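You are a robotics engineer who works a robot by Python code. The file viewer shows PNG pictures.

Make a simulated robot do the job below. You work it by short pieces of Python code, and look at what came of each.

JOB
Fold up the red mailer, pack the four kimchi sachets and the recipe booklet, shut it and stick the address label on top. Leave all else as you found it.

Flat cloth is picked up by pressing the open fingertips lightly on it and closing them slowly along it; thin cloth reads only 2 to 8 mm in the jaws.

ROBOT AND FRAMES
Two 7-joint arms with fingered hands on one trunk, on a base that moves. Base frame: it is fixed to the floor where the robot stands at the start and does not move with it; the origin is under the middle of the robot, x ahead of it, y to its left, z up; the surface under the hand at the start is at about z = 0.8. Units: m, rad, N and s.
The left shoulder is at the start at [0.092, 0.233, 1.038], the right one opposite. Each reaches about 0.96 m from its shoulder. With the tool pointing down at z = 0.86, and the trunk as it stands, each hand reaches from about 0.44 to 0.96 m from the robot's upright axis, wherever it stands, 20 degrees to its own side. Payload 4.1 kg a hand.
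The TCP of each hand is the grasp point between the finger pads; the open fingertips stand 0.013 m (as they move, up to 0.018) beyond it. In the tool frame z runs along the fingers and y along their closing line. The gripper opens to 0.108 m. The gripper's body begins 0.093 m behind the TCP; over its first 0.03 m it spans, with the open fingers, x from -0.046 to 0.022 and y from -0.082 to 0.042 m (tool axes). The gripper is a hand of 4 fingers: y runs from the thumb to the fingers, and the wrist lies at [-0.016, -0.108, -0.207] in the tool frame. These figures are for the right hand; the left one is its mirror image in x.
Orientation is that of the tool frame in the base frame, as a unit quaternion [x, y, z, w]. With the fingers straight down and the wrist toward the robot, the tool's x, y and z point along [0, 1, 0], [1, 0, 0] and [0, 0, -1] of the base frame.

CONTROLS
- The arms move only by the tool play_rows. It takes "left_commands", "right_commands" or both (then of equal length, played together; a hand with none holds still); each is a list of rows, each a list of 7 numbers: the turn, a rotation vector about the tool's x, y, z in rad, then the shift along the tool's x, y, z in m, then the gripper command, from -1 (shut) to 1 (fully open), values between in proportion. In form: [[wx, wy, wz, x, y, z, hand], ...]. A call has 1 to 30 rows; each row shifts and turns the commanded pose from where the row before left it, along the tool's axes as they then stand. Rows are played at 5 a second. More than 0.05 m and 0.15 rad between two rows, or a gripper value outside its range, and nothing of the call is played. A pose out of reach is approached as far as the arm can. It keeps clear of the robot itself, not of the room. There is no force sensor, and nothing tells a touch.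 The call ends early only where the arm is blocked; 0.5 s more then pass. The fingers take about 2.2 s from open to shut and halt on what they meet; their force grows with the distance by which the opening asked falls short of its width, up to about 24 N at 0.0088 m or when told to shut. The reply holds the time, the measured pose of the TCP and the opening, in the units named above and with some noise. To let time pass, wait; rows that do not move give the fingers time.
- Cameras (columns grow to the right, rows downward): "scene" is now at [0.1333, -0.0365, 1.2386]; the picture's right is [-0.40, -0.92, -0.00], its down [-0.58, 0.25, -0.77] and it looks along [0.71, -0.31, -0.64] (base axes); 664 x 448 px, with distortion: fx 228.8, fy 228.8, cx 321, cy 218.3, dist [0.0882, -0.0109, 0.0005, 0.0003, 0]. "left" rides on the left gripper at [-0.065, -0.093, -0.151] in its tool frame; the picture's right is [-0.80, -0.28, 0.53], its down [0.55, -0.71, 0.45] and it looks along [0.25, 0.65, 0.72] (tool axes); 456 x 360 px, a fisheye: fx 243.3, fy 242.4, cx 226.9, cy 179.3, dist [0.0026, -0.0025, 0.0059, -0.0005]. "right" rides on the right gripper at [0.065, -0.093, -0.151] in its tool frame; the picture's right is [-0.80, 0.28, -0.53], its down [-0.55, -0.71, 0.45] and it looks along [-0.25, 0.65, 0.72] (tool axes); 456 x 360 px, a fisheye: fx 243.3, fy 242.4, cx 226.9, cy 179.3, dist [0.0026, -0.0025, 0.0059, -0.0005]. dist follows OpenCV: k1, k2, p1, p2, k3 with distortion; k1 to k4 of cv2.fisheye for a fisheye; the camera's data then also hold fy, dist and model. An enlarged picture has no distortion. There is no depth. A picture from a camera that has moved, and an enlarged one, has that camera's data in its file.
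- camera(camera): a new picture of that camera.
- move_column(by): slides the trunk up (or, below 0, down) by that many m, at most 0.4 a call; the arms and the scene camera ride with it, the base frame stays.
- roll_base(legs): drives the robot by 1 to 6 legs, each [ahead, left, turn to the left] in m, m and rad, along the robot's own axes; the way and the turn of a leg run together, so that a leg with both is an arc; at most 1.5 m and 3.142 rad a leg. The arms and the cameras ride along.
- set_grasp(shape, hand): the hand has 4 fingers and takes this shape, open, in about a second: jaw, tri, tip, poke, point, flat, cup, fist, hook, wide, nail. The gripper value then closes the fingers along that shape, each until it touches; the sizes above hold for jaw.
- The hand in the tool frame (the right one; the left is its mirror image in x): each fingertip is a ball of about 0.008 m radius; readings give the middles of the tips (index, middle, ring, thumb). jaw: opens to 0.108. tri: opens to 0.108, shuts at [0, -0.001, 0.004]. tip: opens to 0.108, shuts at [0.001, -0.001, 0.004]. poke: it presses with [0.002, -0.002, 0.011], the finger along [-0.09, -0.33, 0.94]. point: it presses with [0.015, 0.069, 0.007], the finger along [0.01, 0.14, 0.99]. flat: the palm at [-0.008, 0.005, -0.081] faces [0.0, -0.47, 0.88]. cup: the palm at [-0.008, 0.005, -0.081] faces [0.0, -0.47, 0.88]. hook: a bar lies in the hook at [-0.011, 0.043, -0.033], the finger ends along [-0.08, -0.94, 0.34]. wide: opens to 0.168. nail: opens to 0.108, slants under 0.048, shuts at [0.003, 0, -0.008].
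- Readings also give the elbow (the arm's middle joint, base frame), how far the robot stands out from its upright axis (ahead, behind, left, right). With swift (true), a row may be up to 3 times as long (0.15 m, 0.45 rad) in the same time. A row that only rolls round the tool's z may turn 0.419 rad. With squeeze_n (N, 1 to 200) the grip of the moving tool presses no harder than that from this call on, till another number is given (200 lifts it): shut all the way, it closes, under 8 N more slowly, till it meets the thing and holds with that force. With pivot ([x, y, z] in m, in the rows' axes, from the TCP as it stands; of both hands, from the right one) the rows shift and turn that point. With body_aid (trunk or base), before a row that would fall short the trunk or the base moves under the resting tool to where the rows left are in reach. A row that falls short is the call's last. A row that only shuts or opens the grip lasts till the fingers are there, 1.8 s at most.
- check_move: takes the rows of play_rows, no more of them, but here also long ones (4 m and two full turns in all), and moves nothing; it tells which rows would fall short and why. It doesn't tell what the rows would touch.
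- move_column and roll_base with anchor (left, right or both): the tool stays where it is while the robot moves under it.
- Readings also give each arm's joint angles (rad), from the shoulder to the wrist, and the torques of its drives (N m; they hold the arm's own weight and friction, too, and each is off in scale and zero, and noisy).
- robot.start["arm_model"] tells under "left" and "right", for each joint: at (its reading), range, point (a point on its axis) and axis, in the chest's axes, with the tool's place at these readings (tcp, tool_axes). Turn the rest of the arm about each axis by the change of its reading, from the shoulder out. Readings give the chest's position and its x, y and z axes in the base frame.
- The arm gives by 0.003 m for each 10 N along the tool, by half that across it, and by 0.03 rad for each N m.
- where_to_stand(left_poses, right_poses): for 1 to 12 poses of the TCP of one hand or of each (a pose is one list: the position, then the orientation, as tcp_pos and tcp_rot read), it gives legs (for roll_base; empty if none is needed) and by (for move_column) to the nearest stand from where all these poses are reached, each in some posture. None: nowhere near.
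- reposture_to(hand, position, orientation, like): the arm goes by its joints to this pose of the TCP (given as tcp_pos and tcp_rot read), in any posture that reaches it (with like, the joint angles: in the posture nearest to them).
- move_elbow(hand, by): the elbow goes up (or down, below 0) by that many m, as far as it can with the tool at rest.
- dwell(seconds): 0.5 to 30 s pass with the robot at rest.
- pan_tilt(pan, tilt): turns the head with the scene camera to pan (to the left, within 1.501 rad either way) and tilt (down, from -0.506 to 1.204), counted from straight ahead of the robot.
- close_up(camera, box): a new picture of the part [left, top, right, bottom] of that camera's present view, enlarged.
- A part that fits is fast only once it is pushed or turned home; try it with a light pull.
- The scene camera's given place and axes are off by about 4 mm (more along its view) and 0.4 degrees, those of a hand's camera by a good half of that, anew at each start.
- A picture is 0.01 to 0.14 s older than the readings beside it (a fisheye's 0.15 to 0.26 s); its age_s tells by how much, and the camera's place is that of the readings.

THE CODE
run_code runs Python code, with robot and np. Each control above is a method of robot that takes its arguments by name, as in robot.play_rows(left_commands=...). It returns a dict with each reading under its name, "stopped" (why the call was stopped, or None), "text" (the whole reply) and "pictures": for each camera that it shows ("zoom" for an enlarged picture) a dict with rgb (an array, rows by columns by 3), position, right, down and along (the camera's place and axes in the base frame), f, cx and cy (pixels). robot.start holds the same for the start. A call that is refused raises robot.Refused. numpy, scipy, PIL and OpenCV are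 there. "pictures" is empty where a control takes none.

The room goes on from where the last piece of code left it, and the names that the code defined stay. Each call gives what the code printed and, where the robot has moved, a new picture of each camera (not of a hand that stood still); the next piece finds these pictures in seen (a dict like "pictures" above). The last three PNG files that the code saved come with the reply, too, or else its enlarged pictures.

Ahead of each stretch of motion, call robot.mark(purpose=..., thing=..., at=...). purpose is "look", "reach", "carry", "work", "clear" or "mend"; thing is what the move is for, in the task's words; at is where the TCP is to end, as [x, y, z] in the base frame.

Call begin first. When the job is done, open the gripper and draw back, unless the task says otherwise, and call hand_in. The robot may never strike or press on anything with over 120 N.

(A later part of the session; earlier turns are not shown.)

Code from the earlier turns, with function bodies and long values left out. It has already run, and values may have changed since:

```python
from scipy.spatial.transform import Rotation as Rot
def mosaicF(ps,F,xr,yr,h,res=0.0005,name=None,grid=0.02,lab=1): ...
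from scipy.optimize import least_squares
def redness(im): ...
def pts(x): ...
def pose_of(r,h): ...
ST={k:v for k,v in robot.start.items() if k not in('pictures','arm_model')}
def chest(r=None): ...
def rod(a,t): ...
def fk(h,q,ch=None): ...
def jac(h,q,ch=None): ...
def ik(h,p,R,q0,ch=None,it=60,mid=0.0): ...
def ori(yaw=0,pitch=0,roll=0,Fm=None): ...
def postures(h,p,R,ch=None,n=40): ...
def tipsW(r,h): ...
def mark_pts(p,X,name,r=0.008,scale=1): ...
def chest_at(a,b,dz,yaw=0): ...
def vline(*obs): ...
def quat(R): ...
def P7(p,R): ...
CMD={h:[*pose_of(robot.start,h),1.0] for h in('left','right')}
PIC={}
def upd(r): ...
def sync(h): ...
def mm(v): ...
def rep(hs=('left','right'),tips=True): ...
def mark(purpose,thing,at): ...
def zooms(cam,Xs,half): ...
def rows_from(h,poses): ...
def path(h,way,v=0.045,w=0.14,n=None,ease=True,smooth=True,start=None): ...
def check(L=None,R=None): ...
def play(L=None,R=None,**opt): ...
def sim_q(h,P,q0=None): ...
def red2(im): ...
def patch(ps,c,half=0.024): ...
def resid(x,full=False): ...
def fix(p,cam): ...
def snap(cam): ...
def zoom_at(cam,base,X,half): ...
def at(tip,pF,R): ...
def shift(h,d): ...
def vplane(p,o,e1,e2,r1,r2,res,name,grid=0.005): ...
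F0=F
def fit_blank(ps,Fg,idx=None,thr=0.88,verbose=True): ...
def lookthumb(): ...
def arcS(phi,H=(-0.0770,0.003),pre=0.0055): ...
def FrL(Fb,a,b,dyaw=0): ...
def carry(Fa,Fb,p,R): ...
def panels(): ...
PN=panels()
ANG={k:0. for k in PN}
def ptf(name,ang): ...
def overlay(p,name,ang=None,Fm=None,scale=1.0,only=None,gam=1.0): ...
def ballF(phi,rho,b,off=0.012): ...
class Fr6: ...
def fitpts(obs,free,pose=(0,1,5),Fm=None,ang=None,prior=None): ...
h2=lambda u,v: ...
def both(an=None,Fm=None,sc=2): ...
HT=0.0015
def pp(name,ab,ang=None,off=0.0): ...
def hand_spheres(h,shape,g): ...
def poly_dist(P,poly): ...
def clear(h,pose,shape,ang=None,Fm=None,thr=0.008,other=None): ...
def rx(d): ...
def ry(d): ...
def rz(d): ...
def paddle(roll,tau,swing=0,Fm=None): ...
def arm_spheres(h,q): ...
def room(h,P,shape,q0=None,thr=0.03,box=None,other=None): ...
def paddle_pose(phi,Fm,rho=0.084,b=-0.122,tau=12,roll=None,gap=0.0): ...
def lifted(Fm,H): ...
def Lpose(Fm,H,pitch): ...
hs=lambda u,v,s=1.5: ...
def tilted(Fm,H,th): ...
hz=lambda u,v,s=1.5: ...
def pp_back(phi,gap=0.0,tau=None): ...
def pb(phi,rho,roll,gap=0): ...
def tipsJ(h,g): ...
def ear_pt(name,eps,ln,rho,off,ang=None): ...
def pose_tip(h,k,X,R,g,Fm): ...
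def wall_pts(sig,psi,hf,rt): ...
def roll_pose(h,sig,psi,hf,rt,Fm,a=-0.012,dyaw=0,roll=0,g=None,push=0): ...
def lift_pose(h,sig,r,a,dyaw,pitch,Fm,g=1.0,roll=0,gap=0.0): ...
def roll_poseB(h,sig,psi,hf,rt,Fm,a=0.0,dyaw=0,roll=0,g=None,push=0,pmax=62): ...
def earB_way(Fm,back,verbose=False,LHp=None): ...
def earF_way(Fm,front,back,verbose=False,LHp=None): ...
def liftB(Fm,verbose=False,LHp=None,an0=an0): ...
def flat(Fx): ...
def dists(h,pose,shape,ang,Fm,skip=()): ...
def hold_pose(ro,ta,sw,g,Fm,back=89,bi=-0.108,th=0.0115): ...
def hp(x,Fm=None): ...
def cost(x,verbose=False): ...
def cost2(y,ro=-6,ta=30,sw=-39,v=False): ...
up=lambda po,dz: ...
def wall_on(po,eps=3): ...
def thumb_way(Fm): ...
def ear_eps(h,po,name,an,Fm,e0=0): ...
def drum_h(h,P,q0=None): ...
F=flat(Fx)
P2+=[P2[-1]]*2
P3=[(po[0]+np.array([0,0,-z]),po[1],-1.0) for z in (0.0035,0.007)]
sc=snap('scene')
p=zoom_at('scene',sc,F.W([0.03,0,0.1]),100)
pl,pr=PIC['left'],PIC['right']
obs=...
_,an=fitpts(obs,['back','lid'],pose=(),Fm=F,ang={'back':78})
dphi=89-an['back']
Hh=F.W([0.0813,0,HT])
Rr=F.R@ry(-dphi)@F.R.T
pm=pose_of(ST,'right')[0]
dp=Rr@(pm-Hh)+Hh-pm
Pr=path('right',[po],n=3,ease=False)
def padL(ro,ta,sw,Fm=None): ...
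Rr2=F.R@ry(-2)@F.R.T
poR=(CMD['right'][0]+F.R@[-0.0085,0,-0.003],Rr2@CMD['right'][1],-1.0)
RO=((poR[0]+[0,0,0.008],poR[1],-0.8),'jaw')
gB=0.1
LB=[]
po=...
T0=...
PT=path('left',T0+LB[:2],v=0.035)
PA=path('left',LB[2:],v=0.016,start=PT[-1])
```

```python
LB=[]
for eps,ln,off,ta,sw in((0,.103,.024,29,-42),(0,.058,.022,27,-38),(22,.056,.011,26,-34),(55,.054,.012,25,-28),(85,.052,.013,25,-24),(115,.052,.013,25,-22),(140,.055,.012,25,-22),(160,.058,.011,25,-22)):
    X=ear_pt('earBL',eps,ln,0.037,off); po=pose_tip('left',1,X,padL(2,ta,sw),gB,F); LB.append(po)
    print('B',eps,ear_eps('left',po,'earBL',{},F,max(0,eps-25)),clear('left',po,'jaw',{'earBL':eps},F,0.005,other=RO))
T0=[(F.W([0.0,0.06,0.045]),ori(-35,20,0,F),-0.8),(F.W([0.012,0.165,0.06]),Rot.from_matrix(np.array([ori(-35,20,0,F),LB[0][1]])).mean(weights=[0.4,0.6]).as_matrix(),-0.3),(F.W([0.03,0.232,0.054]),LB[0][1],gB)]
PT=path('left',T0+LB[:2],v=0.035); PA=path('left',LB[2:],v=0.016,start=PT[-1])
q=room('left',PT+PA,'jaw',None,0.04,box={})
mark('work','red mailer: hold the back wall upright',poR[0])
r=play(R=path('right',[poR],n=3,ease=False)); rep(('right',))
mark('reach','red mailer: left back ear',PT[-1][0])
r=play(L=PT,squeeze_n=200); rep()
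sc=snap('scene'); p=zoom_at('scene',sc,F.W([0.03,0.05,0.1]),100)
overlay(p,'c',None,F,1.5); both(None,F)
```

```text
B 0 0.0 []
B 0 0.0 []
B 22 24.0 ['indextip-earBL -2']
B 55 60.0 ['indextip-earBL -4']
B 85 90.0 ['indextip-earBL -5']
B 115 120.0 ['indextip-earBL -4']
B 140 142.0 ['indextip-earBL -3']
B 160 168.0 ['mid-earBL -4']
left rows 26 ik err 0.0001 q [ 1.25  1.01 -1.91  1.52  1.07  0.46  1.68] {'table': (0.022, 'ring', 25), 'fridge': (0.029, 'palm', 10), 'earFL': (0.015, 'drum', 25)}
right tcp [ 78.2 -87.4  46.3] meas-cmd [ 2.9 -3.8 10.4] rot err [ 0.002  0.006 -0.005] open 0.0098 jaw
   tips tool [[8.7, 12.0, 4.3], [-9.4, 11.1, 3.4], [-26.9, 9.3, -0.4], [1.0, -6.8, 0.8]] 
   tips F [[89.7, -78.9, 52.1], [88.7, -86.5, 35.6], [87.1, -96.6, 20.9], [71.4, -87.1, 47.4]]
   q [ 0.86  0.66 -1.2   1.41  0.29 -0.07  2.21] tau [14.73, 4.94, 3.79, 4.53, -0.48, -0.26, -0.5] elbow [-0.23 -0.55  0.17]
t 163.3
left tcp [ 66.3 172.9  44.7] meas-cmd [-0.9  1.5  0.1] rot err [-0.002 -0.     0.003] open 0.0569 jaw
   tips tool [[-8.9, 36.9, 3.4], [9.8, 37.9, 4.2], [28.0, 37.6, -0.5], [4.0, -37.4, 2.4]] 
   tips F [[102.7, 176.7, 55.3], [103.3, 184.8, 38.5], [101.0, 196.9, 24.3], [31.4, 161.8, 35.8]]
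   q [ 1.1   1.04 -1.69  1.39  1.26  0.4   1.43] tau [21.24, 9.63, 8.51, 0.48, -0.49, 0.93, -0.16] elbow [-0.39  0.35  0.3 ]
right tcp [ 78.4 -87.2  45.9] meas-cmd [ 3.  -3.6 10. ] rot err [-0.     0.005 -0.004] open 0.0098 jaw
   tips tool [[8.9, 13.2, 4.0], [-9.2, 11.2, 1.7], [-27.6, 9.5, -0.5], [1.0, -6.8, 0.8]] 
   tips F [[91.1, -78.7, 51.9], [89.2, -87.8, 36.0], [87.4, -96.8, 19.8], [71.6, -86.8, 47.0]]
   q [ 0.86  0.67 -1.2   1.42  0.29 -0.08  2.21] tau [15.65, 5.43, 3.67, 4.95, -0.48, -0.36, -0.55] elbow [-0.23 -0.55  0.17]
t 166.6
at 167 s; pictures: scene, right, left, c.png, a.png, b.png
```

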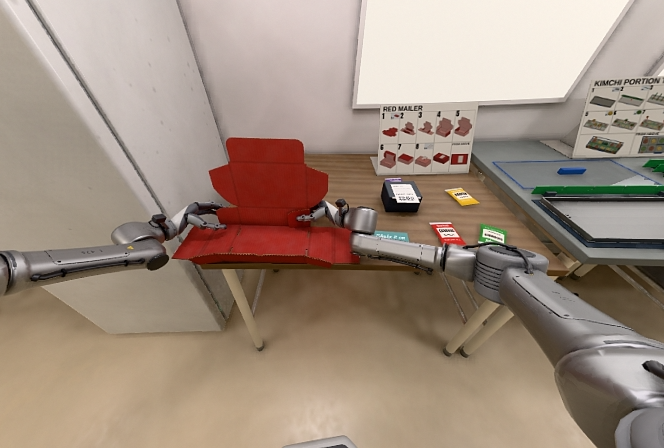

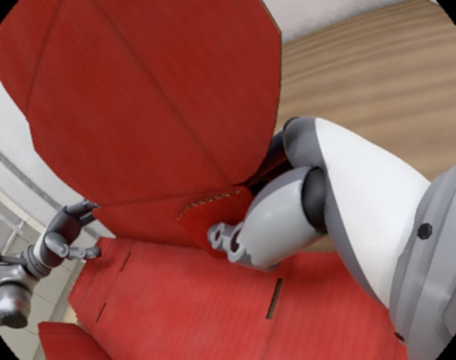

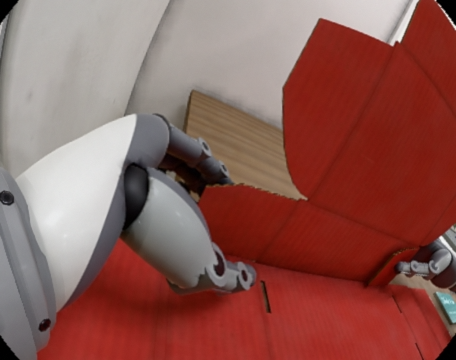

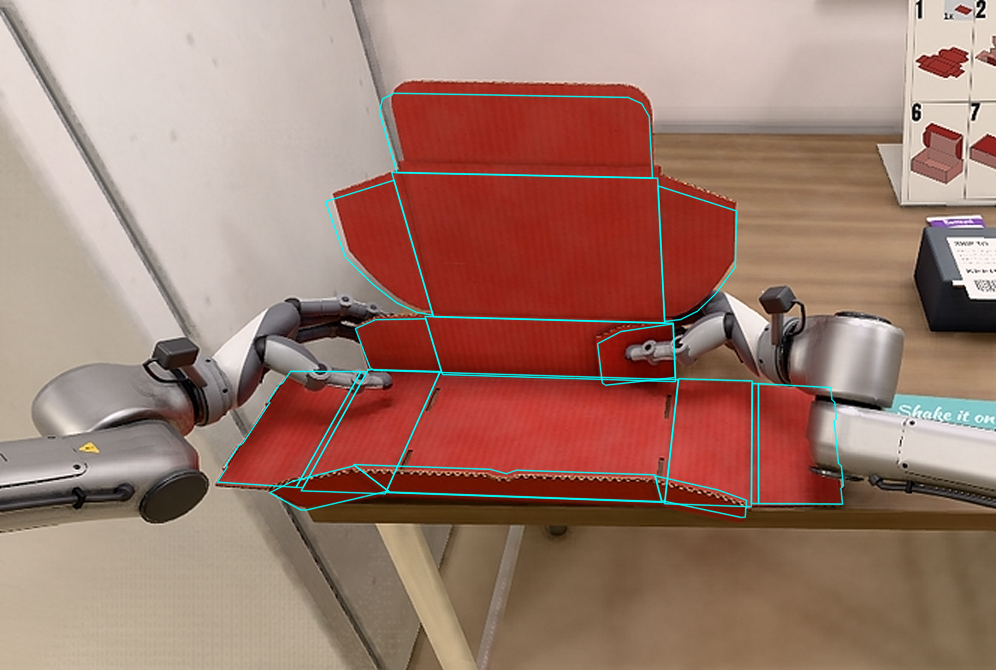

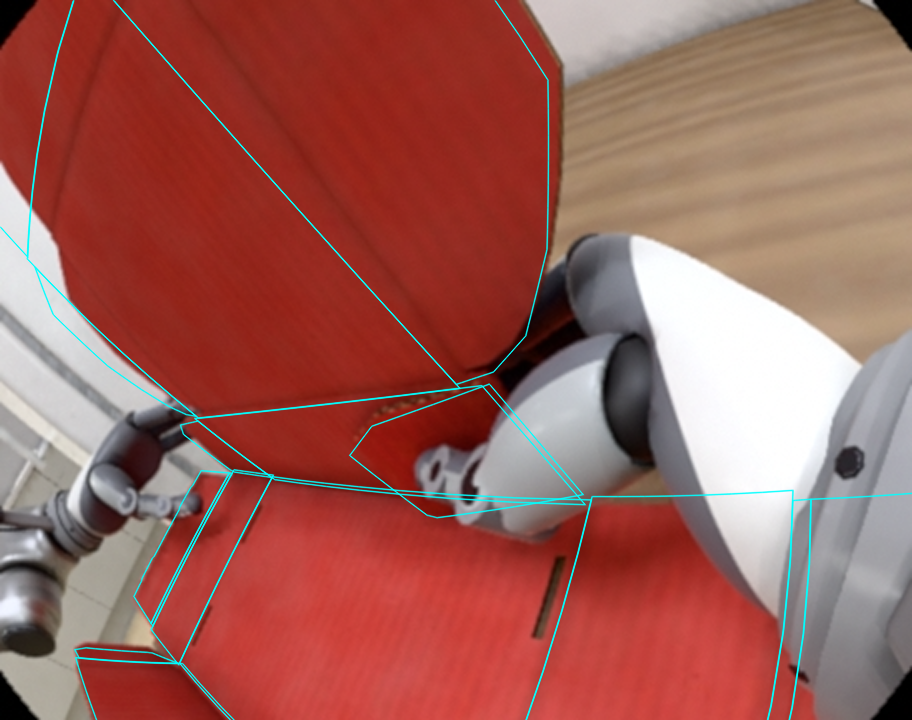

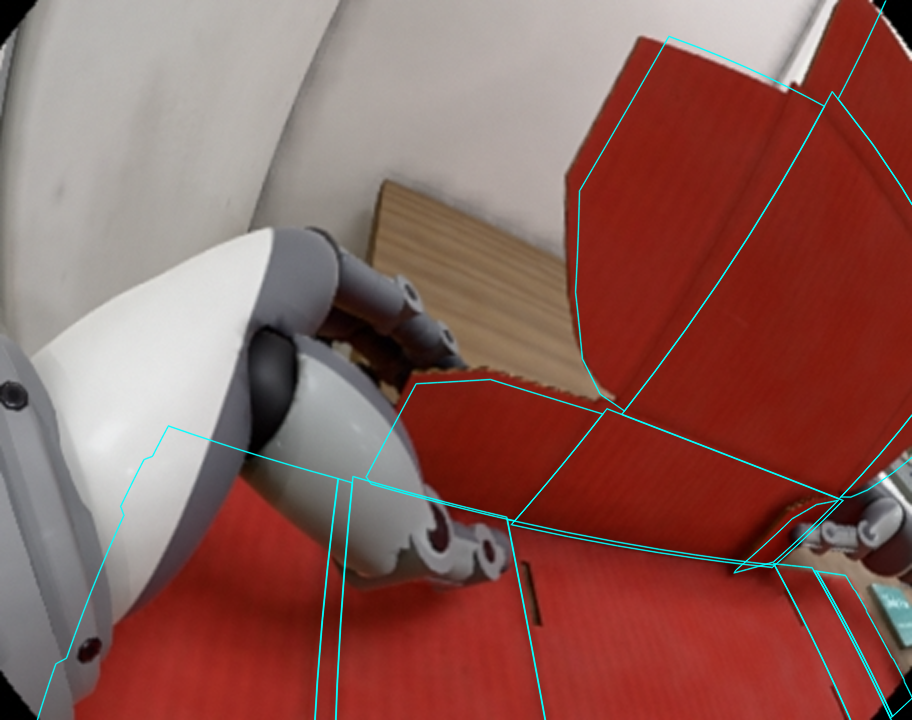

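```python
Rr=F.R@rx(-3)@ry(-4)@F.R.T
poR=(CMD['right'][0]+F.R@[-0.0015,0,0.001],Rr@CMD['right'][1],-1.0)
print(drum_h('right',[pose_of(ST,'right')+(-1,),(poR[0]+[0,0,0.009],poR[1],-1)]))
mark('work','red mailer: fold the left back ear in',PA[-1][0])
r=play(L=PA,R=path('right',[poR],n=3,ease=False)); rep()
sc=snap('scene'); p=zoom_at('scene',sc,F.W([0.03,0.05,0.1]),100)
an={'earBL':165}
overlay(p,'c',an,F,1.5); both(an,F)
```

```text
[16, 20]
left tcp [14.3 78.2 49.6] meas-cmd [-0.   5.8 -0.8] rot err [-0.003 -0.001 -0.004] open 0.0599 jaw
   tips tool [[-8.0, 35.8, 4.1], [9.8, 37.9, 4.2], [28.0, 37.6, -0.5], [4.0, -37.4, 2.4]] 
   tips F [[50.5, 72.9, 54.4], [51.9, 80.4, 38.2], [50.7, 92.3, 23.7], [-23.1, 75.8, 45.7]]
   q [ 1.23  1.03 -1.87  1.54  1.04  0.44  1.7 ] tau [22.38, 2.11, 9.19, 4.45, -1.15, 1.53, -0.18] elbow [-0.37  0.34  0.33]
right tcp [ 73.6 -87.4  44.2] meas-cmd [-0.3 -3.9  7.3] rot err [ 0.009  0.007 -0.009] open 0.0100 jaw
   tips tool [[10.7, 13.0, 5.2], [-10.0, 10.8, 3.2], [-27.6, 9.5, -0.5], [2.1, -7.6, 0.5]] 
   tips F [[85.4, -76.7, 51.8], [84.5, -87.4, 33.8], [84.5, -98.2, 19.4], [65.9, -87.0, 45.9]]
   q [ 0.85  0.67 -1.19  1.44  0.24 -0.11  2.17] tau [19.76, 3.79, 7.09, 5.13, -0.64, -0.23, -0.47] elbow [-0.23 -0.55  0.17]
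t 169.5
at 170 s; pictures: scene, right, left, c.png, a.png, b.png
```

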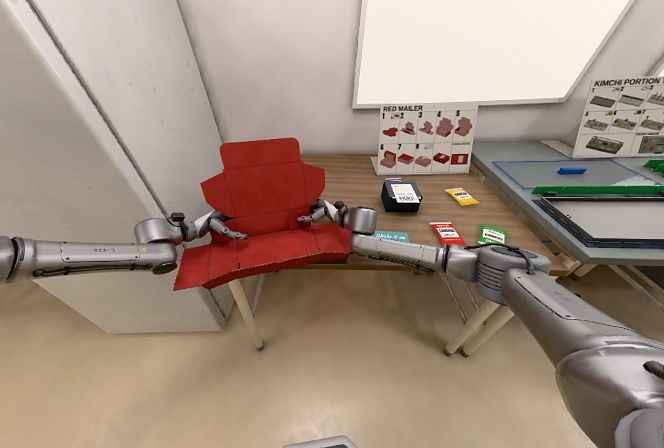

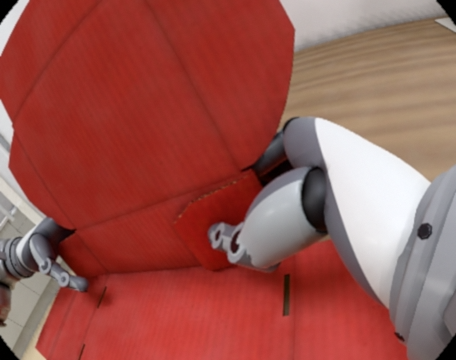

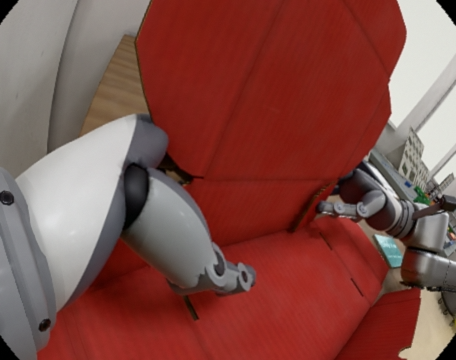

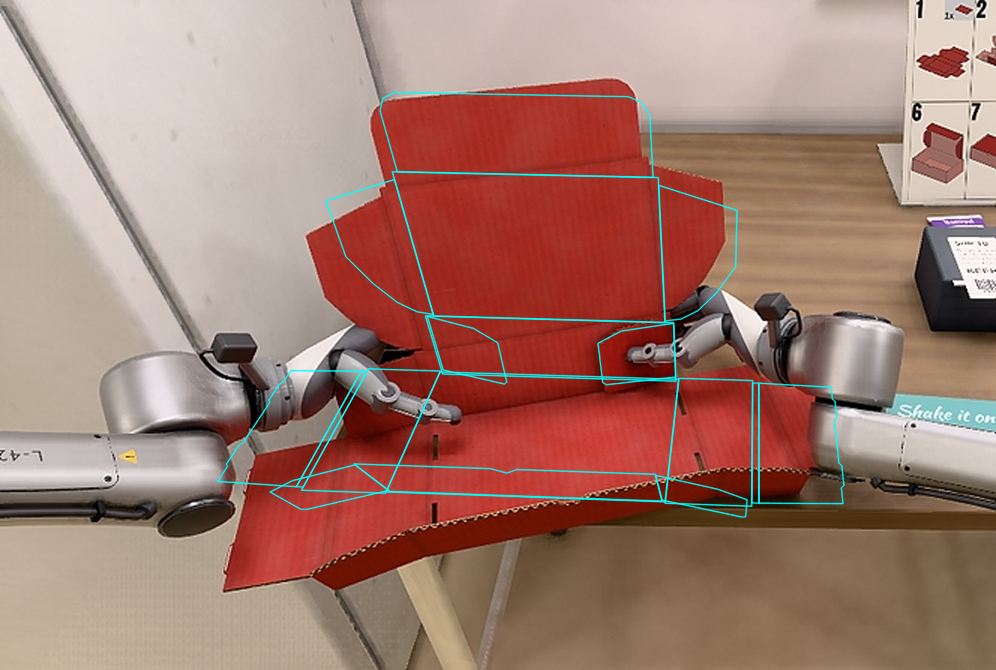

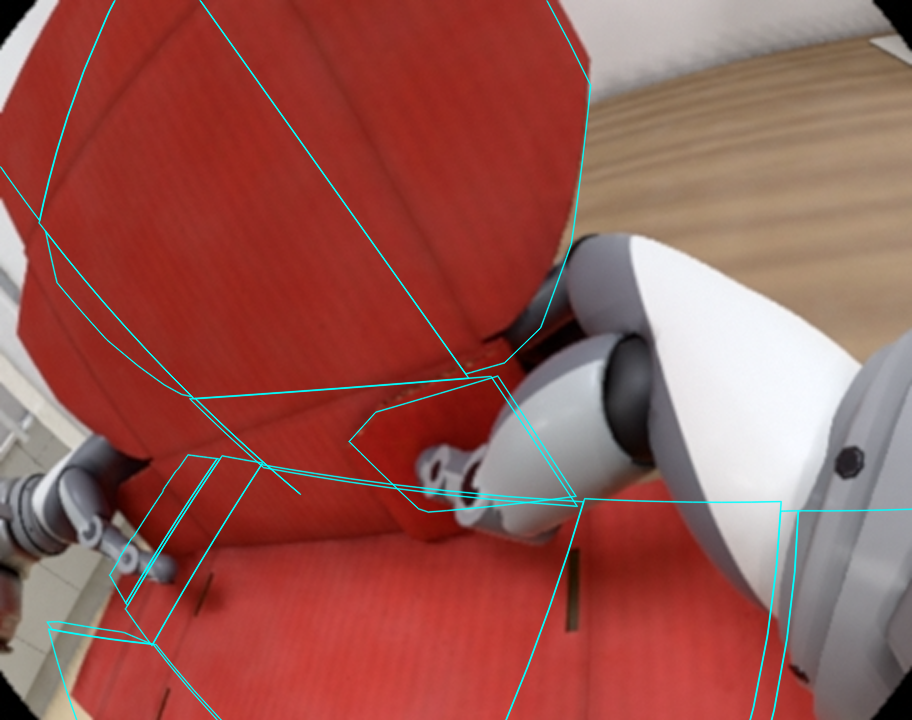

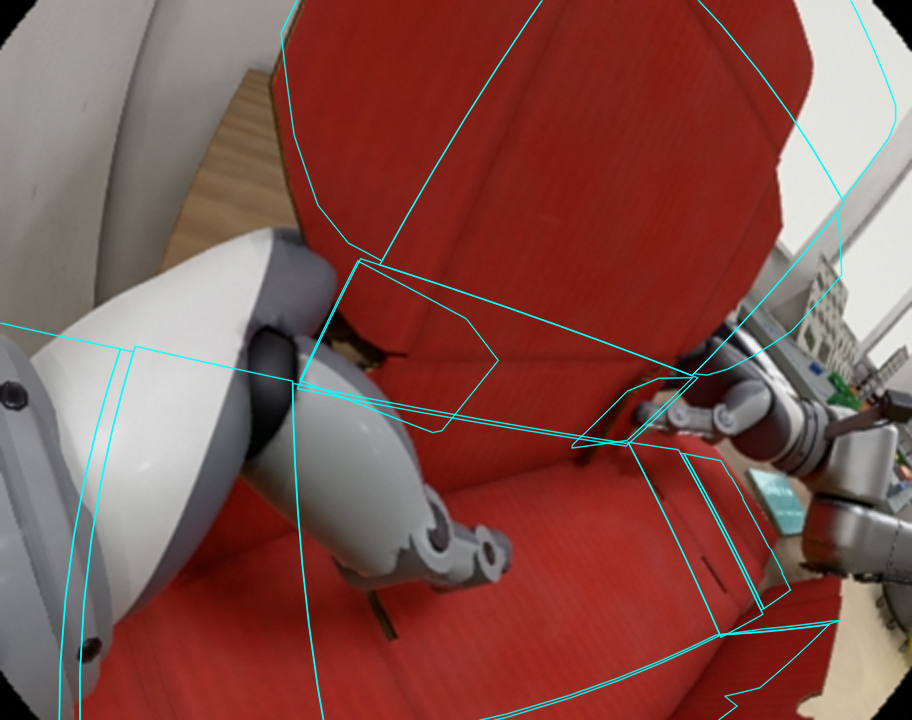

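```python
pl,pr=PIC['left'],PIC['right']
Fg=FrL(F,-0.027,-0.022,20)
obs=[(p,hs(224,590),'innerL',(-.0762,.2895)),(p,hs(254,455),'innerL',(.0762,.2895)),(p,hs(435,447),'base',(.043,.122)),(p,hs(699,460),'base',(-.0395,-.122)),(p,hs(307,237),'dustL',(.289,.186)),(p,hs(722,183),'dustR',(.289,-.186)),(p,hs(412,351),'lid',(.16,.117)),
(pr,h2(573,591),'base',(.043,-.122)),(pr,h2(204,595),'base',(.043,.122)),(pr,h2(485,340),'lid',(.16,-.117)),(pr,h2(148,461),'lid',(.16,.117)),
(pl,h2(392,638),'base',(.0265,.122)),(pl,h2(713,574),'base',(-.043,-.122)),(pl,h2(405,355),'lid',(.16,.117))]
Fx,an=fitpts(obs,['back','lid'],pose=range(6),Fm=Fg)
Fx,an=fitpts(obs,['back','lid'],pose=(0,1,5),Fm=Fg)
Fprev=F; F=flat(Fx); print('F in F0',mm(F0.L(F.o)),np.degrees(F.yaw-F0.yaw))
for k,ab in(('innerR',(-.0762,-.2895)),('innerR',(.0762,-.2895)),('base',(-.0813,-.1285)),('base',(-.0813,.1285)),('base',(.0813,.1285)),('innerL',(-.0762,.2895)),('innerL',(.0762,.2895))): print(k,ab,mm(F0.L(F.W(pp(k,ab,ANG)))))
rep(tips=True)
C,r_,tag=hand_spheres('right','jaw',-0.8); pm,Rm=pose_of(ST,'right')
for dy in (0,5,10,15):
    R_=F.R@rz(-dy)@F.R.T@Rm; X=F.L(pm+C@R_.T); Rk,t=ptf('back',{**ANG,**an}); Y=(X-t)@Rk; d=np.hypot(poly_dist(Y[:,:2],PN['back'][3]),Y[:,2]-0.0015)-r_-0.0015
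    print(dy,{k:round(min(d[i] for i in range(len(d)) if tag[i]==k)*1000) for k in('index','mid','ring','palm','indextip','midtip','ringtip')})
overlay(p,'c',an,F,1.5); overlay(pl,'b',an,F,2)
```

```text
shift [-6.3 -4.8  0. ] rot [ 0.2 -0.2 -2.8] {'back': np.float64(75.3), 'lid': np.float64(4.6)} res [2.  0.7 0.9 2.  3.3 0.6 8.7 3.6 2.  3.7 3.6 1.2 1.  2.5]
shift [-6.3 -4.7  0. ] rot [ 0.  0. -3.] {'back': np.float64(75.7), 'lid': np.float64(4.2)} res [1.8 0.1 0.8 1.9 3.2 0.9 8.8 3.5 1.6 3.9 4.  0.8 0.9 2.6]
F in F0 [-247.1   66.1    0. ] 16.20953849757522
innerR (-0.0762, -0.2895) [-239.5 -233.1    3. ]
innerR (0.0762, -0.2895) [ -93.1 -190.6    3. ]
base (-0.0813, -0.1285) [-289.3  -80.     3. ]
base (-0.0813, 0.1285) [-361.1  166.8    3. ]
base (0.0813, 0.1285) [-204.9  212.2    3. ]
innerL (-0.0762, 0.2895) [-401.1  322.8    3. ]
innerL (0.0762, 0.2895) [-254.8  365.4    3. ]
left tcp [74.9 88.7 49.6] meas-cmd [ 1.7  5.5 -0.8] rot err [-0.003 -0.001 -0.004] open 0.0599 jaw
   tips tool [[-8.0, 35.8, 4.1], [9.8, 37.9, 4.2], [28.0, 37.6, -0.5], [4.0, -37.4, 2.4]] 
   tips F [[108.0, 73.0, 54.4], [111.5, 79.8, 38.2], [113.9, 91.5, 23.7], [38.4, 97.4, 45.7]]
   q [ 1.23  1.03 -1.87  1.54  1.04  0.44  1.7 ] tau [22.38, 2.11, 9.19, 4.45, -1.15, 1.53, -0.18] elbow [-0.22  0.45  0.33]
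right tcp [ 83.  -87.   44.2] meas-cmd [-1.4 -3.6  7.3] rot err [ 0.009  0.007 -0.009] open 0.0100 jaw
   tips tool [[10.7, 13.0, 5.2], [-10.0, 10.8, 3.2], [-27.6, 9.5, -0.5], [2.1, -7.6, 0.5]] 
   tips F [[97.4, -80.2, 51.8], [93.4, -90.2, 33.8], [90.3, -100.5, 19.4], [75.8, -84.4, 45.9]]
   q [ 0.85  0.67 -1.19  1.44  0.24 -0.11  2.17] tau [19.76, 3.79, 7.09, 5.13, -0.64, -0.23, -0.47] elbow [-0.34 -0.44  0.17]
t 169.5
0 {'index': -2, 'mid': 7, 'ring': 5, 'palm': 31, 'indextip': -6, 'midtip': -3, 'ringtip': -1}
5 {'index': -3, 'mid': 6, 'ring': 3, 'palm': 33, 'indextip': -6, 'midtip': -3, 'ringtip': -3}
10 {'index': -4, 'mid': 4, 'ring': 0, 'palm': 35, 'indextip': -5, 'midtip': -4, 'ringtip': -4}
15 {'index': -5, 'mid': 2, 'ring': -2, 'palm': 38, 'indextip': -5, 'midtip': -4, 'ringtip': -5}
at 170 s; pictures: c.png, b.png
```

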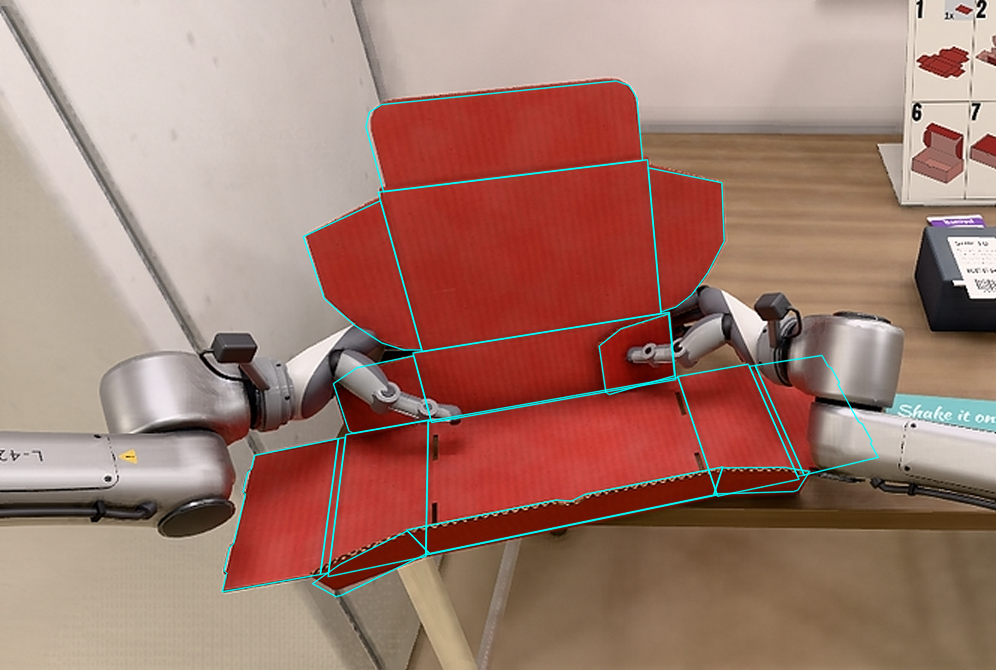

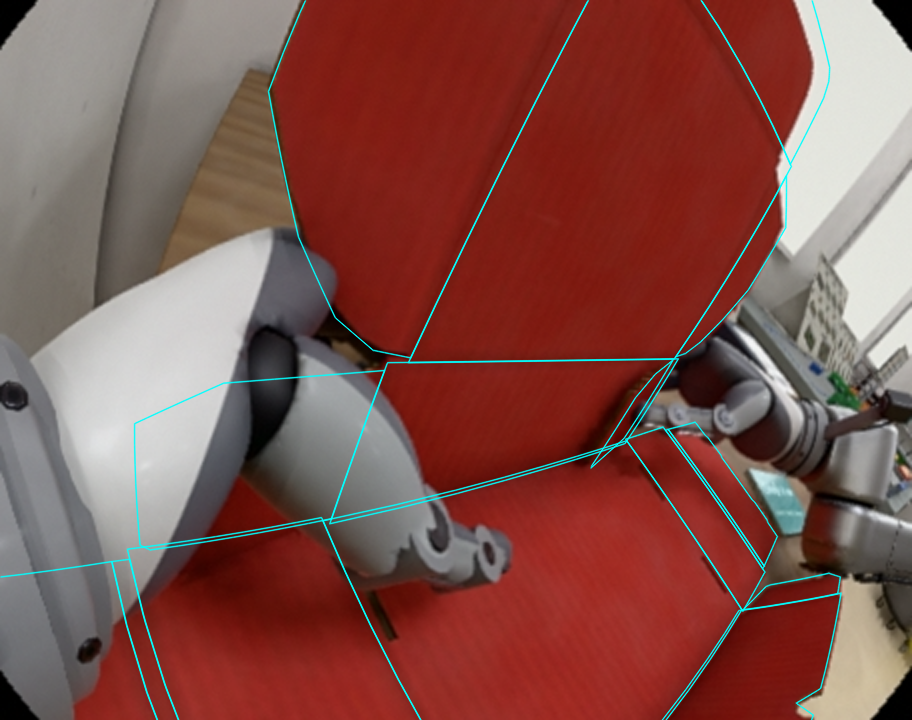

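```python
ANG.update(back=76,lid=3,front=68)
def pad_par(R,Fm=None):
    Fm=Fm or F; s=least_squares(lambda x:Rot.from_matrix(paddle(*x,Fm).T@R).as_rotvec(),[0,25,-20]); return s.x.round(1)
print('right now',pad_par(CMD['right'][1]))
def hold2(ro,ta,sw,g,bt,back,Fm=None,a=None):
    Fm=Fm or F; R=paddle(ro,ta,sw,Fm)
    if a is None:
        for a in np.arange(0.06,-0.04,-0.001):
            po=pose_tip('right',3,np.array([a,bt,0.0115]),R,g,Fm); d=dists('right',po,'jaw',{'back':back,'lid':0},Fm)
            C,r_,tag=hand_spheres('right','jaw',g); X=Fm.L(po[0]+C@R.T); Rk,t=ptf('back',{**ANG,'back':back}); Y=(X-t)@Rk
            m=np.array([k[:3] in('ind','mid','rin') for k in tag])&(X[:,1]>-0.128)
            if (Y[m,2]+r_[m]).max()>0: break
    return pose_tip('right',3,np.array([a,bt,0.0115]),R,g,Fm),a
for ro,ta,sw,g,bt in ((-10,26,-24,0.6,-.092),(-10,26,-28,0.6,-.088),(-14,26,-28,0.6,-.09),(-14,30,-28,0.6,-.092),(-10,30,-28,0.6,-.09),(-14,26,-28,0.3,-.088),(-18,26,-28,0.3,-.09),(-8,26,-28,1,-.088)):
    po,a=hold2(ro,ta,sw,g,bt,87); d=dists('right',po,'jaw',{'back':87,'lid':0,'front':85,'earBR':170},F,skip=(('thumbtip','base'),))
    e=ear_eps('right',po,'earBR',{'back':87},F,90)
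    print((ro,ta,sw,g,bt),'a %.3f'%a,mm(F.L(po[0]+tipsJ('right',g)@po[1].T))[:3].round(0).tolist(),'ear',e,{k:(round(v[0]*1000),v[1]) for k,v in d.items() if v[0]<0.02 and k!='earBR'},'drum',drum_h('right',[po]))
    room('right',[po],'jaw',None,0.0,box={'back':87,'front':85})
```

```text
right now [  4.6  24.7 -29.7]
(-10, 26, -24, 0.6, -0.092) a 0.002 [[99.0, -83.0, 42.0], [103.0, -91.0, 26.0], [106.0, -102.0, 11.0]] ear None {'base': (9, 'thumb'), 'back': (-4, 'index'), 'lid': (11, 'index'), 'sideR': (15, 'thumb'), 'dustR': (8, 'index')} drum [-20]
right rows 1 ik err 0.0001 q [ 0.79  0.67 -1.19  1.36  0.14  0.17  2.02] {'table': (-0.02, 'drum', 0), 'earFR': (0.014, 'drum', 0), 'innerR': (-0.009, 'drum', 0)}
(-10, 26, -28, 0.6, -0.088) a 0.006 [[102.0, -85.0, 45.0], [106.0, -93.0, 29.0], [109.0, -105.0, 14.0]] ear None {'base': (8, 'thumb'), 'back': (-2, 'index'), 'lid': (11, 'index'), 'sideR': (16, 'thumb'), 'innerR': (18, 'wrist'), 'dustR': (8, 'index')} drum [-25]
right rows 1 ik err 0.0002 q [ 0.72  0.63 -1.08  1.38  0.07  0.11  2.01] {'table': (-0.025, 'drum', 0), 'earFR': (0.005, 'drum', 0), 'sideR': (0.011, 'drum', 0), 'rimR': (0.009, 'drum', 0), 'innerR': (-0.007, 'drum', 0)}
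(-14, 26, -28, 0.6, -0.09) a 0.008 [[102.0, -84.0, 51.0], [107.0, -92.0, 35.0], [111.0, -104.0, 21.0]] ear None {'base': (9, 'thumb'), 'back': (-3, 'index'), 'lid': (6, 'index'), 'sideR': (15, 'thumb'), 'innerR': (13, 'wrist'), 'dustR': (3, 'index')} drum [-31]
right rows 1 ik err 0.0000 q [ 0.71  0.61 -1.05  1.34  0.04  0.19  1.97] {'table': (-0.031, 'drum', 0), 'earFR': (0.008, 'drum', 0), 'sideR': (0.01, 'drum', 0), 'rimR': (0.006, 'drum', 0), 'innerR': (-0.015, 'drum', 0)}
(-14, 30, -28, 0.6, -0.092) a 0.008 [[102.0, -84.0, 51.0], [107.0, -93.0, 35.0], [111.0, -105.0, 22.0]] ear None {'base': (10, 'thumb'), 'back': (-5, 'index'), 'lid': (4, 'index'), 'sideR': (17, 'thumb'), 'dustR': (-1, 'index')} drum [-19]
right rows 1 ik err 0.0001 q [ 0.74  0.65 -1.1   1.37  0.04  0.13  1.97] {'table': (-0.019, 'drum', 0), 'earFR': (0.008, 'drum', 0), 'rimR': (0.012, 'drum', 0), 'innerR': (-0.007, 'drum', 0)}
(-10, 30, -28, 0.6, -0.09) a 0.006 [[102.0, -85.0, 45.0], [106.0, -94.0, 29.0], [109.0, -107.0, 16.0]] ear None {'base': (10, 'thumb'), 'back': (-4, 'index'), 'lid': (7, 'index'), 'sideR': (17, 'thumb'), 'dustR': (4, 'index')} drum [-14]
right rows 1 ik err 0.0000 q [ 0.75  0.66 -1.13  1.41  0.07  0.05  2.01] {'table': (-0.014, 'drum', 0), 'earFR': (0.005, 'drum', 0), 'rimR': (0.015, 'drum', 0), 'innerR': (0.0, 'drum', 0)}
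(-14, 26, -28, 0.3, -0.088) a 0.018 [[97.0, -83.0, 46.0], [102.0, -91.0, 30.0], [106.0, -102.0, 15.0]] ear None {'base': (7, 'thumb'), 'back': (-4, 'index'), 'lid': (8, 'index'), 'sideR': (15, 'thumb'), 'rimR': (18, 'flange'), 'innerR': (10, 'wrist'), 'dustR': (6, 'index')} drum [-34]
right rows 1 ik err 0.0000 q [ 0.71  0.6  -1.05  1.32  0.04  0.19  1.97] {'table': (-0.034, 'drum', 0), 'earFR': (0.006, 'drum', 0), 'sideR': (0.007, 'drum', 0), 'rimR': (0.003, 'drum', 0), 'innerR': (-0.019, 'drum', 0)}
(-18, 26, -28, 0.3, -0.09) a 0.021 [[97.0, -82.0, 51.0], [104.0, -90.0, 35.0], [109.0, -101.0, 21.0]] ear None {'base': (7, 'thumb'), 'back': (-4, 'index'), 'lid': (6, 'index'), 'sideR': (14, 'thumb'), 'rimR': (17, 'flange'), 'innerR': (4, 'wrist'), 'dustR': (2, 'index')} drum [-40]
right rows 1 ik err 0.0000 q [ 0.7   0.58 -1.03  1.27  0.02  0.27  1.92] {'table': (-0.04, 'drum', 0), 'earFR': (0.009, 'drum', 0), 'sideR': (0.007, 'drum', 0), 'rimR': (0.002, 'drum', 0), 'innerR': (-0.027, 'drum', 0)}
(-8, 26, -28, 1, -0.088) a -0.009 [[109.0, -87.0, 48.0], [112.0, -96.0, 31.0], [114.0, -107.0, 16.0]] ear None {'base': (10, 'thumb'), 'back': (-1, 'index'), 'lid': (10, 'index'), 'sideR': (17, 'thumb'), 'dustR': (7, 'index')} drum [-19]
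right rows 1 ik err 0.0001 q [ 0.72  0.65 -1.09  1.42  0.08  0.07  2.03] {'table': (-0.019, 'drum', 0), 'earFR': (0.006, 'drum', 0), 'rimR': (0.015, 'drum', 0), 'innerR': (0.001, 'drum', 0)}
at 170 s; pictures: none, as the robot has not moved
```

```python
pm,Rm=pose_of(ST,'right')
Rn=paddle(-2,26,-13,F)
Hh=F.W([0.0813,0,HT]); pin=F.L(pm); print(mm(pin))
tgt=F.W([0.0745,pin[1]+0.0015,pin[2]-0.0065])
PRr=path('right',[(tgt,Rn,-1.0)],n=6)
print('tips',mm(F.L(F.W([0.0745,pin[1],pin[2]])+np.array(ST['right_fingertips'])@Rn.T)).tolist(),drum_h('right',[(x[0]+[0,0,0.007],x[1],x[2]) for x in PRr]))
room('right',[(x[0]+[0,0,0.007],x[1],x[2]) for x in PRr],'jaw',None,0.04,box={'back':88})
A88={'back':88,'lid':0}
LB=[]
for eps,ln,off,ro,ta,sw in((0,.064,.024,6,24,-24),(18,.064,.010,6,24,-24),(38,.063,.011,5,24,-24),(60,.059,.012,4,25,-24),(85,.055,.013,2,25,-23),(115,.053,.013,2,25,-22),(140,.055,.012,2,25,-22),(160,.058,.010,2,25,-22)):
    X=ear_pt('earBL',eps,ln,0.037,off,A88); po=pose_tip('left',1,X,padL(ro,ta,sw),gB,F); LB.append(po)
    print('B',eps,ear_eps('left',po,'earBL',A88,F,max(0,eps-25)),clear('left',po,'jaw',{**A88,'earBL':eps},F,0.005))
pl0=pose_of(ST,'left')[0]
PL=path('left',[(pl0+F.R@[0.003,0.02,0.001],CMD['left'][1],gB),(pl0+F.R@[0.002,0.06,0.0],LB[0][1],gB),LB[0]],v=0.022)
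print(len(PL),mm(F.L(LB[0][0]))); room('left',PL+LB,'jaw',None,0.04,box=A88); print(drum_h('left',PL+LB)); check(L=PL,R=[tuple(CMD['right'])]*3+PRr)
```

```text
[ 83.  -87.   44.2]
tips [[86.4, -76.1, 51.2], [85.2, -87.2, 33.6], [84.9, -98.4, 19.4], [66.8, -86.6, 46.0]] [19, 20, 22, 22, 23, 23]
right rows 6 ik err 0.0000 q [ 1.14  0.7  -1.63  1.22  0.4   0.37  2.23] {'table': (0.016, 'ring', 0), 'earFR': (-0.003, 'drum', 0)}
B 0 0.0 []
B 18 21.0 ['indextip-earBL -1']
B 38 43.0 ['indextip-earBL -3']
B 60 65.0 ['indextip-earBL -4']
B 85 90.0 ['indextip-earBL -5']
B 115 120.0 ['indextip-earBL -4']
B 140 142.0 ['indextip-earBL -2']
B 160 168.0 ['mid-back 5', 'mid-earBL -5']
7 [ 69.9 185.1  50.9]
left rows 15 ik err 0.0002 q [ 0.35  0.79 -0.63  1.92  0.65 -0.47  1.52] {'table': (0.019, 'ring', 4)}
[69, 69, 999, 999, 999, 999, 999, 999, 999, 999, 999, 999, 999, 999, 999]
check: every row is in reach
left fingertips at the last pose, as now bent (base frame): [[0.53, 0.229, 0.855], [0.528, 0.236, 0.839], [0.525, 0.247, 0.824], [0.456, 0.217, 0.849]]
right fingertips at the last pose, as now bent (base frame): [[0.544, -0.032, 0.846], [0.545, -0.042, 0.829], [0.545, -0.053, 0.815], [0.527, -0.044, 0.841]]
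at 170 s; pictures: scene
```

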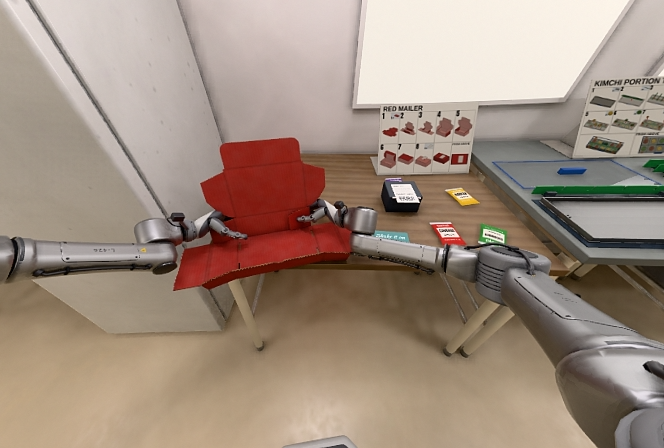

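```python
tg2=F.W([0.0745,pin[1]+0.0052,pin[2]-0.0140])
PRr2=[tuple(CMD['right'])]*2+path('right',[(tgt,Rn,-1.0)],n=5)+[((tgt+tg2)/2,Rn,-1.0),(tg2,Rn,-1.0)]
mark('mend','red mailer: come off the left back ear and hold the blank harder',PL[-1][0])
r=play(L=PL,R=PRr2); rep()
sc=snap('scene'); p=zoom_at('scene',sc,F.W([0.03,0.05,0.1]),100)
ANG.update(back=88,lid=0)
overlay(p,'c',None,F,1.5); both(None,F)
```

```text
left tcp [ 70.5 186.7  50.9] meas-cmd [0.6 1.6 0. ] rot err [-0.005  0.002 -0.   ] open 0.0603 jaw
   tips tool [[-8.9, 37.1, 4.5], [9.8, 37.9, 4.2], [28.0, 37.6, -0.5], [4.0, -37.4, 2.4]] 
   tips F [[108.6, 183.1, 54.7], [107.4, 191.1, 37.8], [104.8, 202.7, 23.3], [33.2, 182.0, 48.7]]
   q [ 1.09  1.26 -1.6   1.78  2.03  0.23  0.81] tau [18.54, 9.95, 7.82, 2.05, -0.91, 0.97, -0.08] elbow [-0.28  0.52  0.35]
right tcp [ 76.4 -85.9  43.9] meas-cmd [ 1.9 -4.1 13.7] rot err [-0.006  0.006 -0.005] open 0.0097 jaw
   tips tool [[10.5, 13.9, 4.8], [-10.0, 10.8, 3.2], [-26.0, 8.2, -1.3], [1.5, -5.6, 0.7]] 
   tips F [[89.2, -75.4, 51.1], [87.1, -86.1, 33.3], [85.7, -97.3, 20.9], [70.7, -85.3, 45.0]]
   q [ 1.11  0.69 -1.58  1.2   0.31  0.37  2.28] tau [13.03, 3.96, -0.2, 2.71, -1.81, -1.4, -0.99] elbow [-0.29 -0.43  0.25]
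t 172.7
at 173 s; pictures: scene, right, left, c.png, a.png, b.png
```

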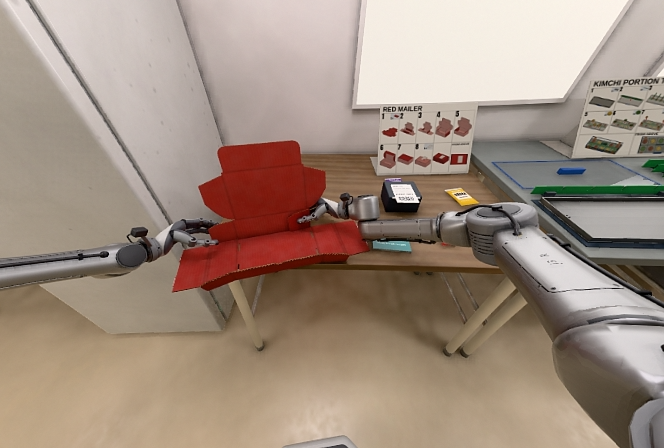

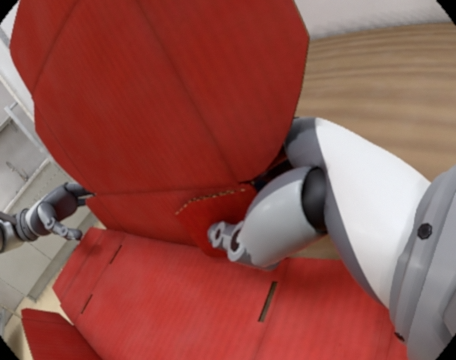

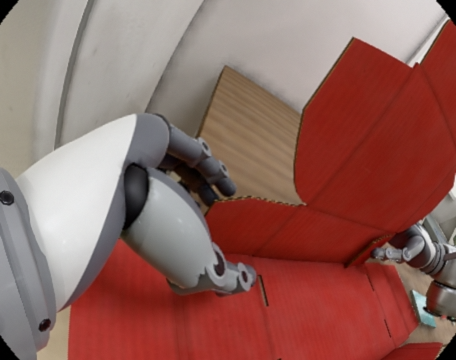

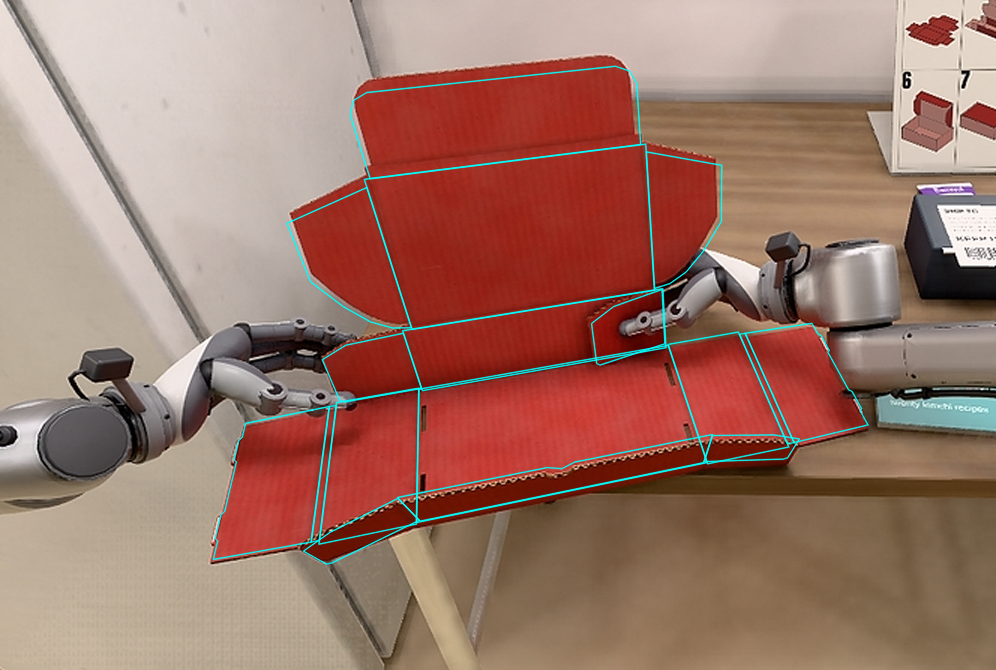

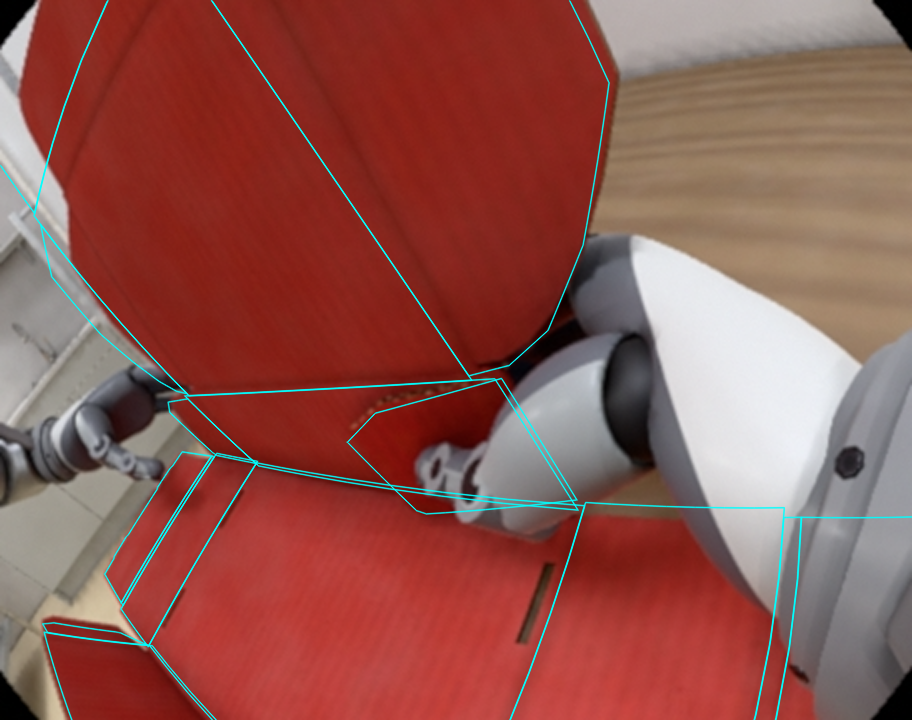

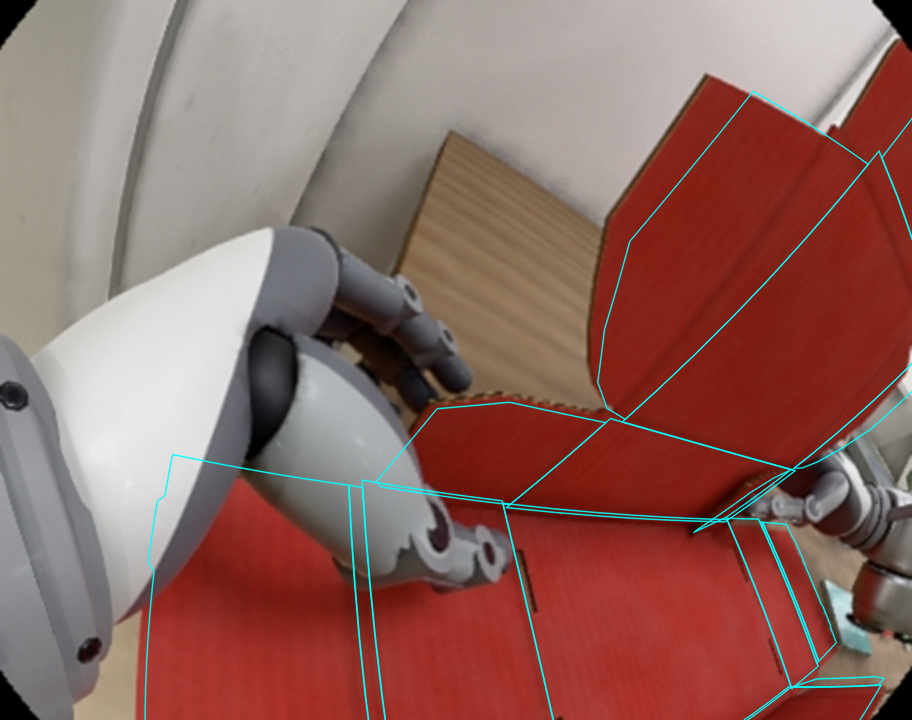

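```python
F=FrL(F,-0.001,0.002,0); ANG.update(back=84)
def mkLB():
    out=[]
    for eps,ln,off,ro,ta,sw in((15,.063,.010,6,24,-24),(40,.062,.011,5,24,-24),(62,.059,.012,4,25,-24),(86,.055,.013,3,25,-23),(115,.053,.013,3,25,-22),(140,.055,.012,3,25,-22),(160,.058,.010,3,25,-22)):
        out.append(pose_tip('left',1,ear_pt('earBL',eps,ln,0.036,off),padL(ro,ta,sw),gB,F))
    return out
LB=mkLB()
PA=path('left',LB[:2],v=0.012)
mark('work','red mailer: fold the left back ear in',LB[-1][0])
r=play(L=PA); rep(tips=False)
sc=snap('scene'); p=zoom_at('scene',sc,F.W([0.03,0.05,0.06]),80)
overlay(p,'c',{'earBL':44},F,1.5); overlay(snap('left'),'b',{'earBL':44},F,2)
```

```text
left tcp [ 17.2 176.6  53.9] meas-cmd [0.2 0.7 0.6] rot err [ 0.     0.002 -0.002] open 0.0605 jaw
   q [ 1.14  1.33 -1.7   1.96  2.19  0.34  0.64] tau [16.15, 7.84, 7.2, 2.29, -1.0, 0.65, 0.08] elbow [-0.29  0.53  0.37]
right tcp [ 77.2 -87.9  43.8] meas-cmd [ 1.7 -4.  13.6] rot err [-0.004  0.008 -0.006] open 0.0096 jaw
   q [ 1.11  0.69 -1.59  1.2   0.31  0.37  2.28] tau [12.84, 3.8, -0.23, 2.23, -1.73, -1.56, -0.96] elbow [-0.29 -0.43  0.25]
t 174.6
at 175 s; pictures: scene, left, c.png, b.png
```

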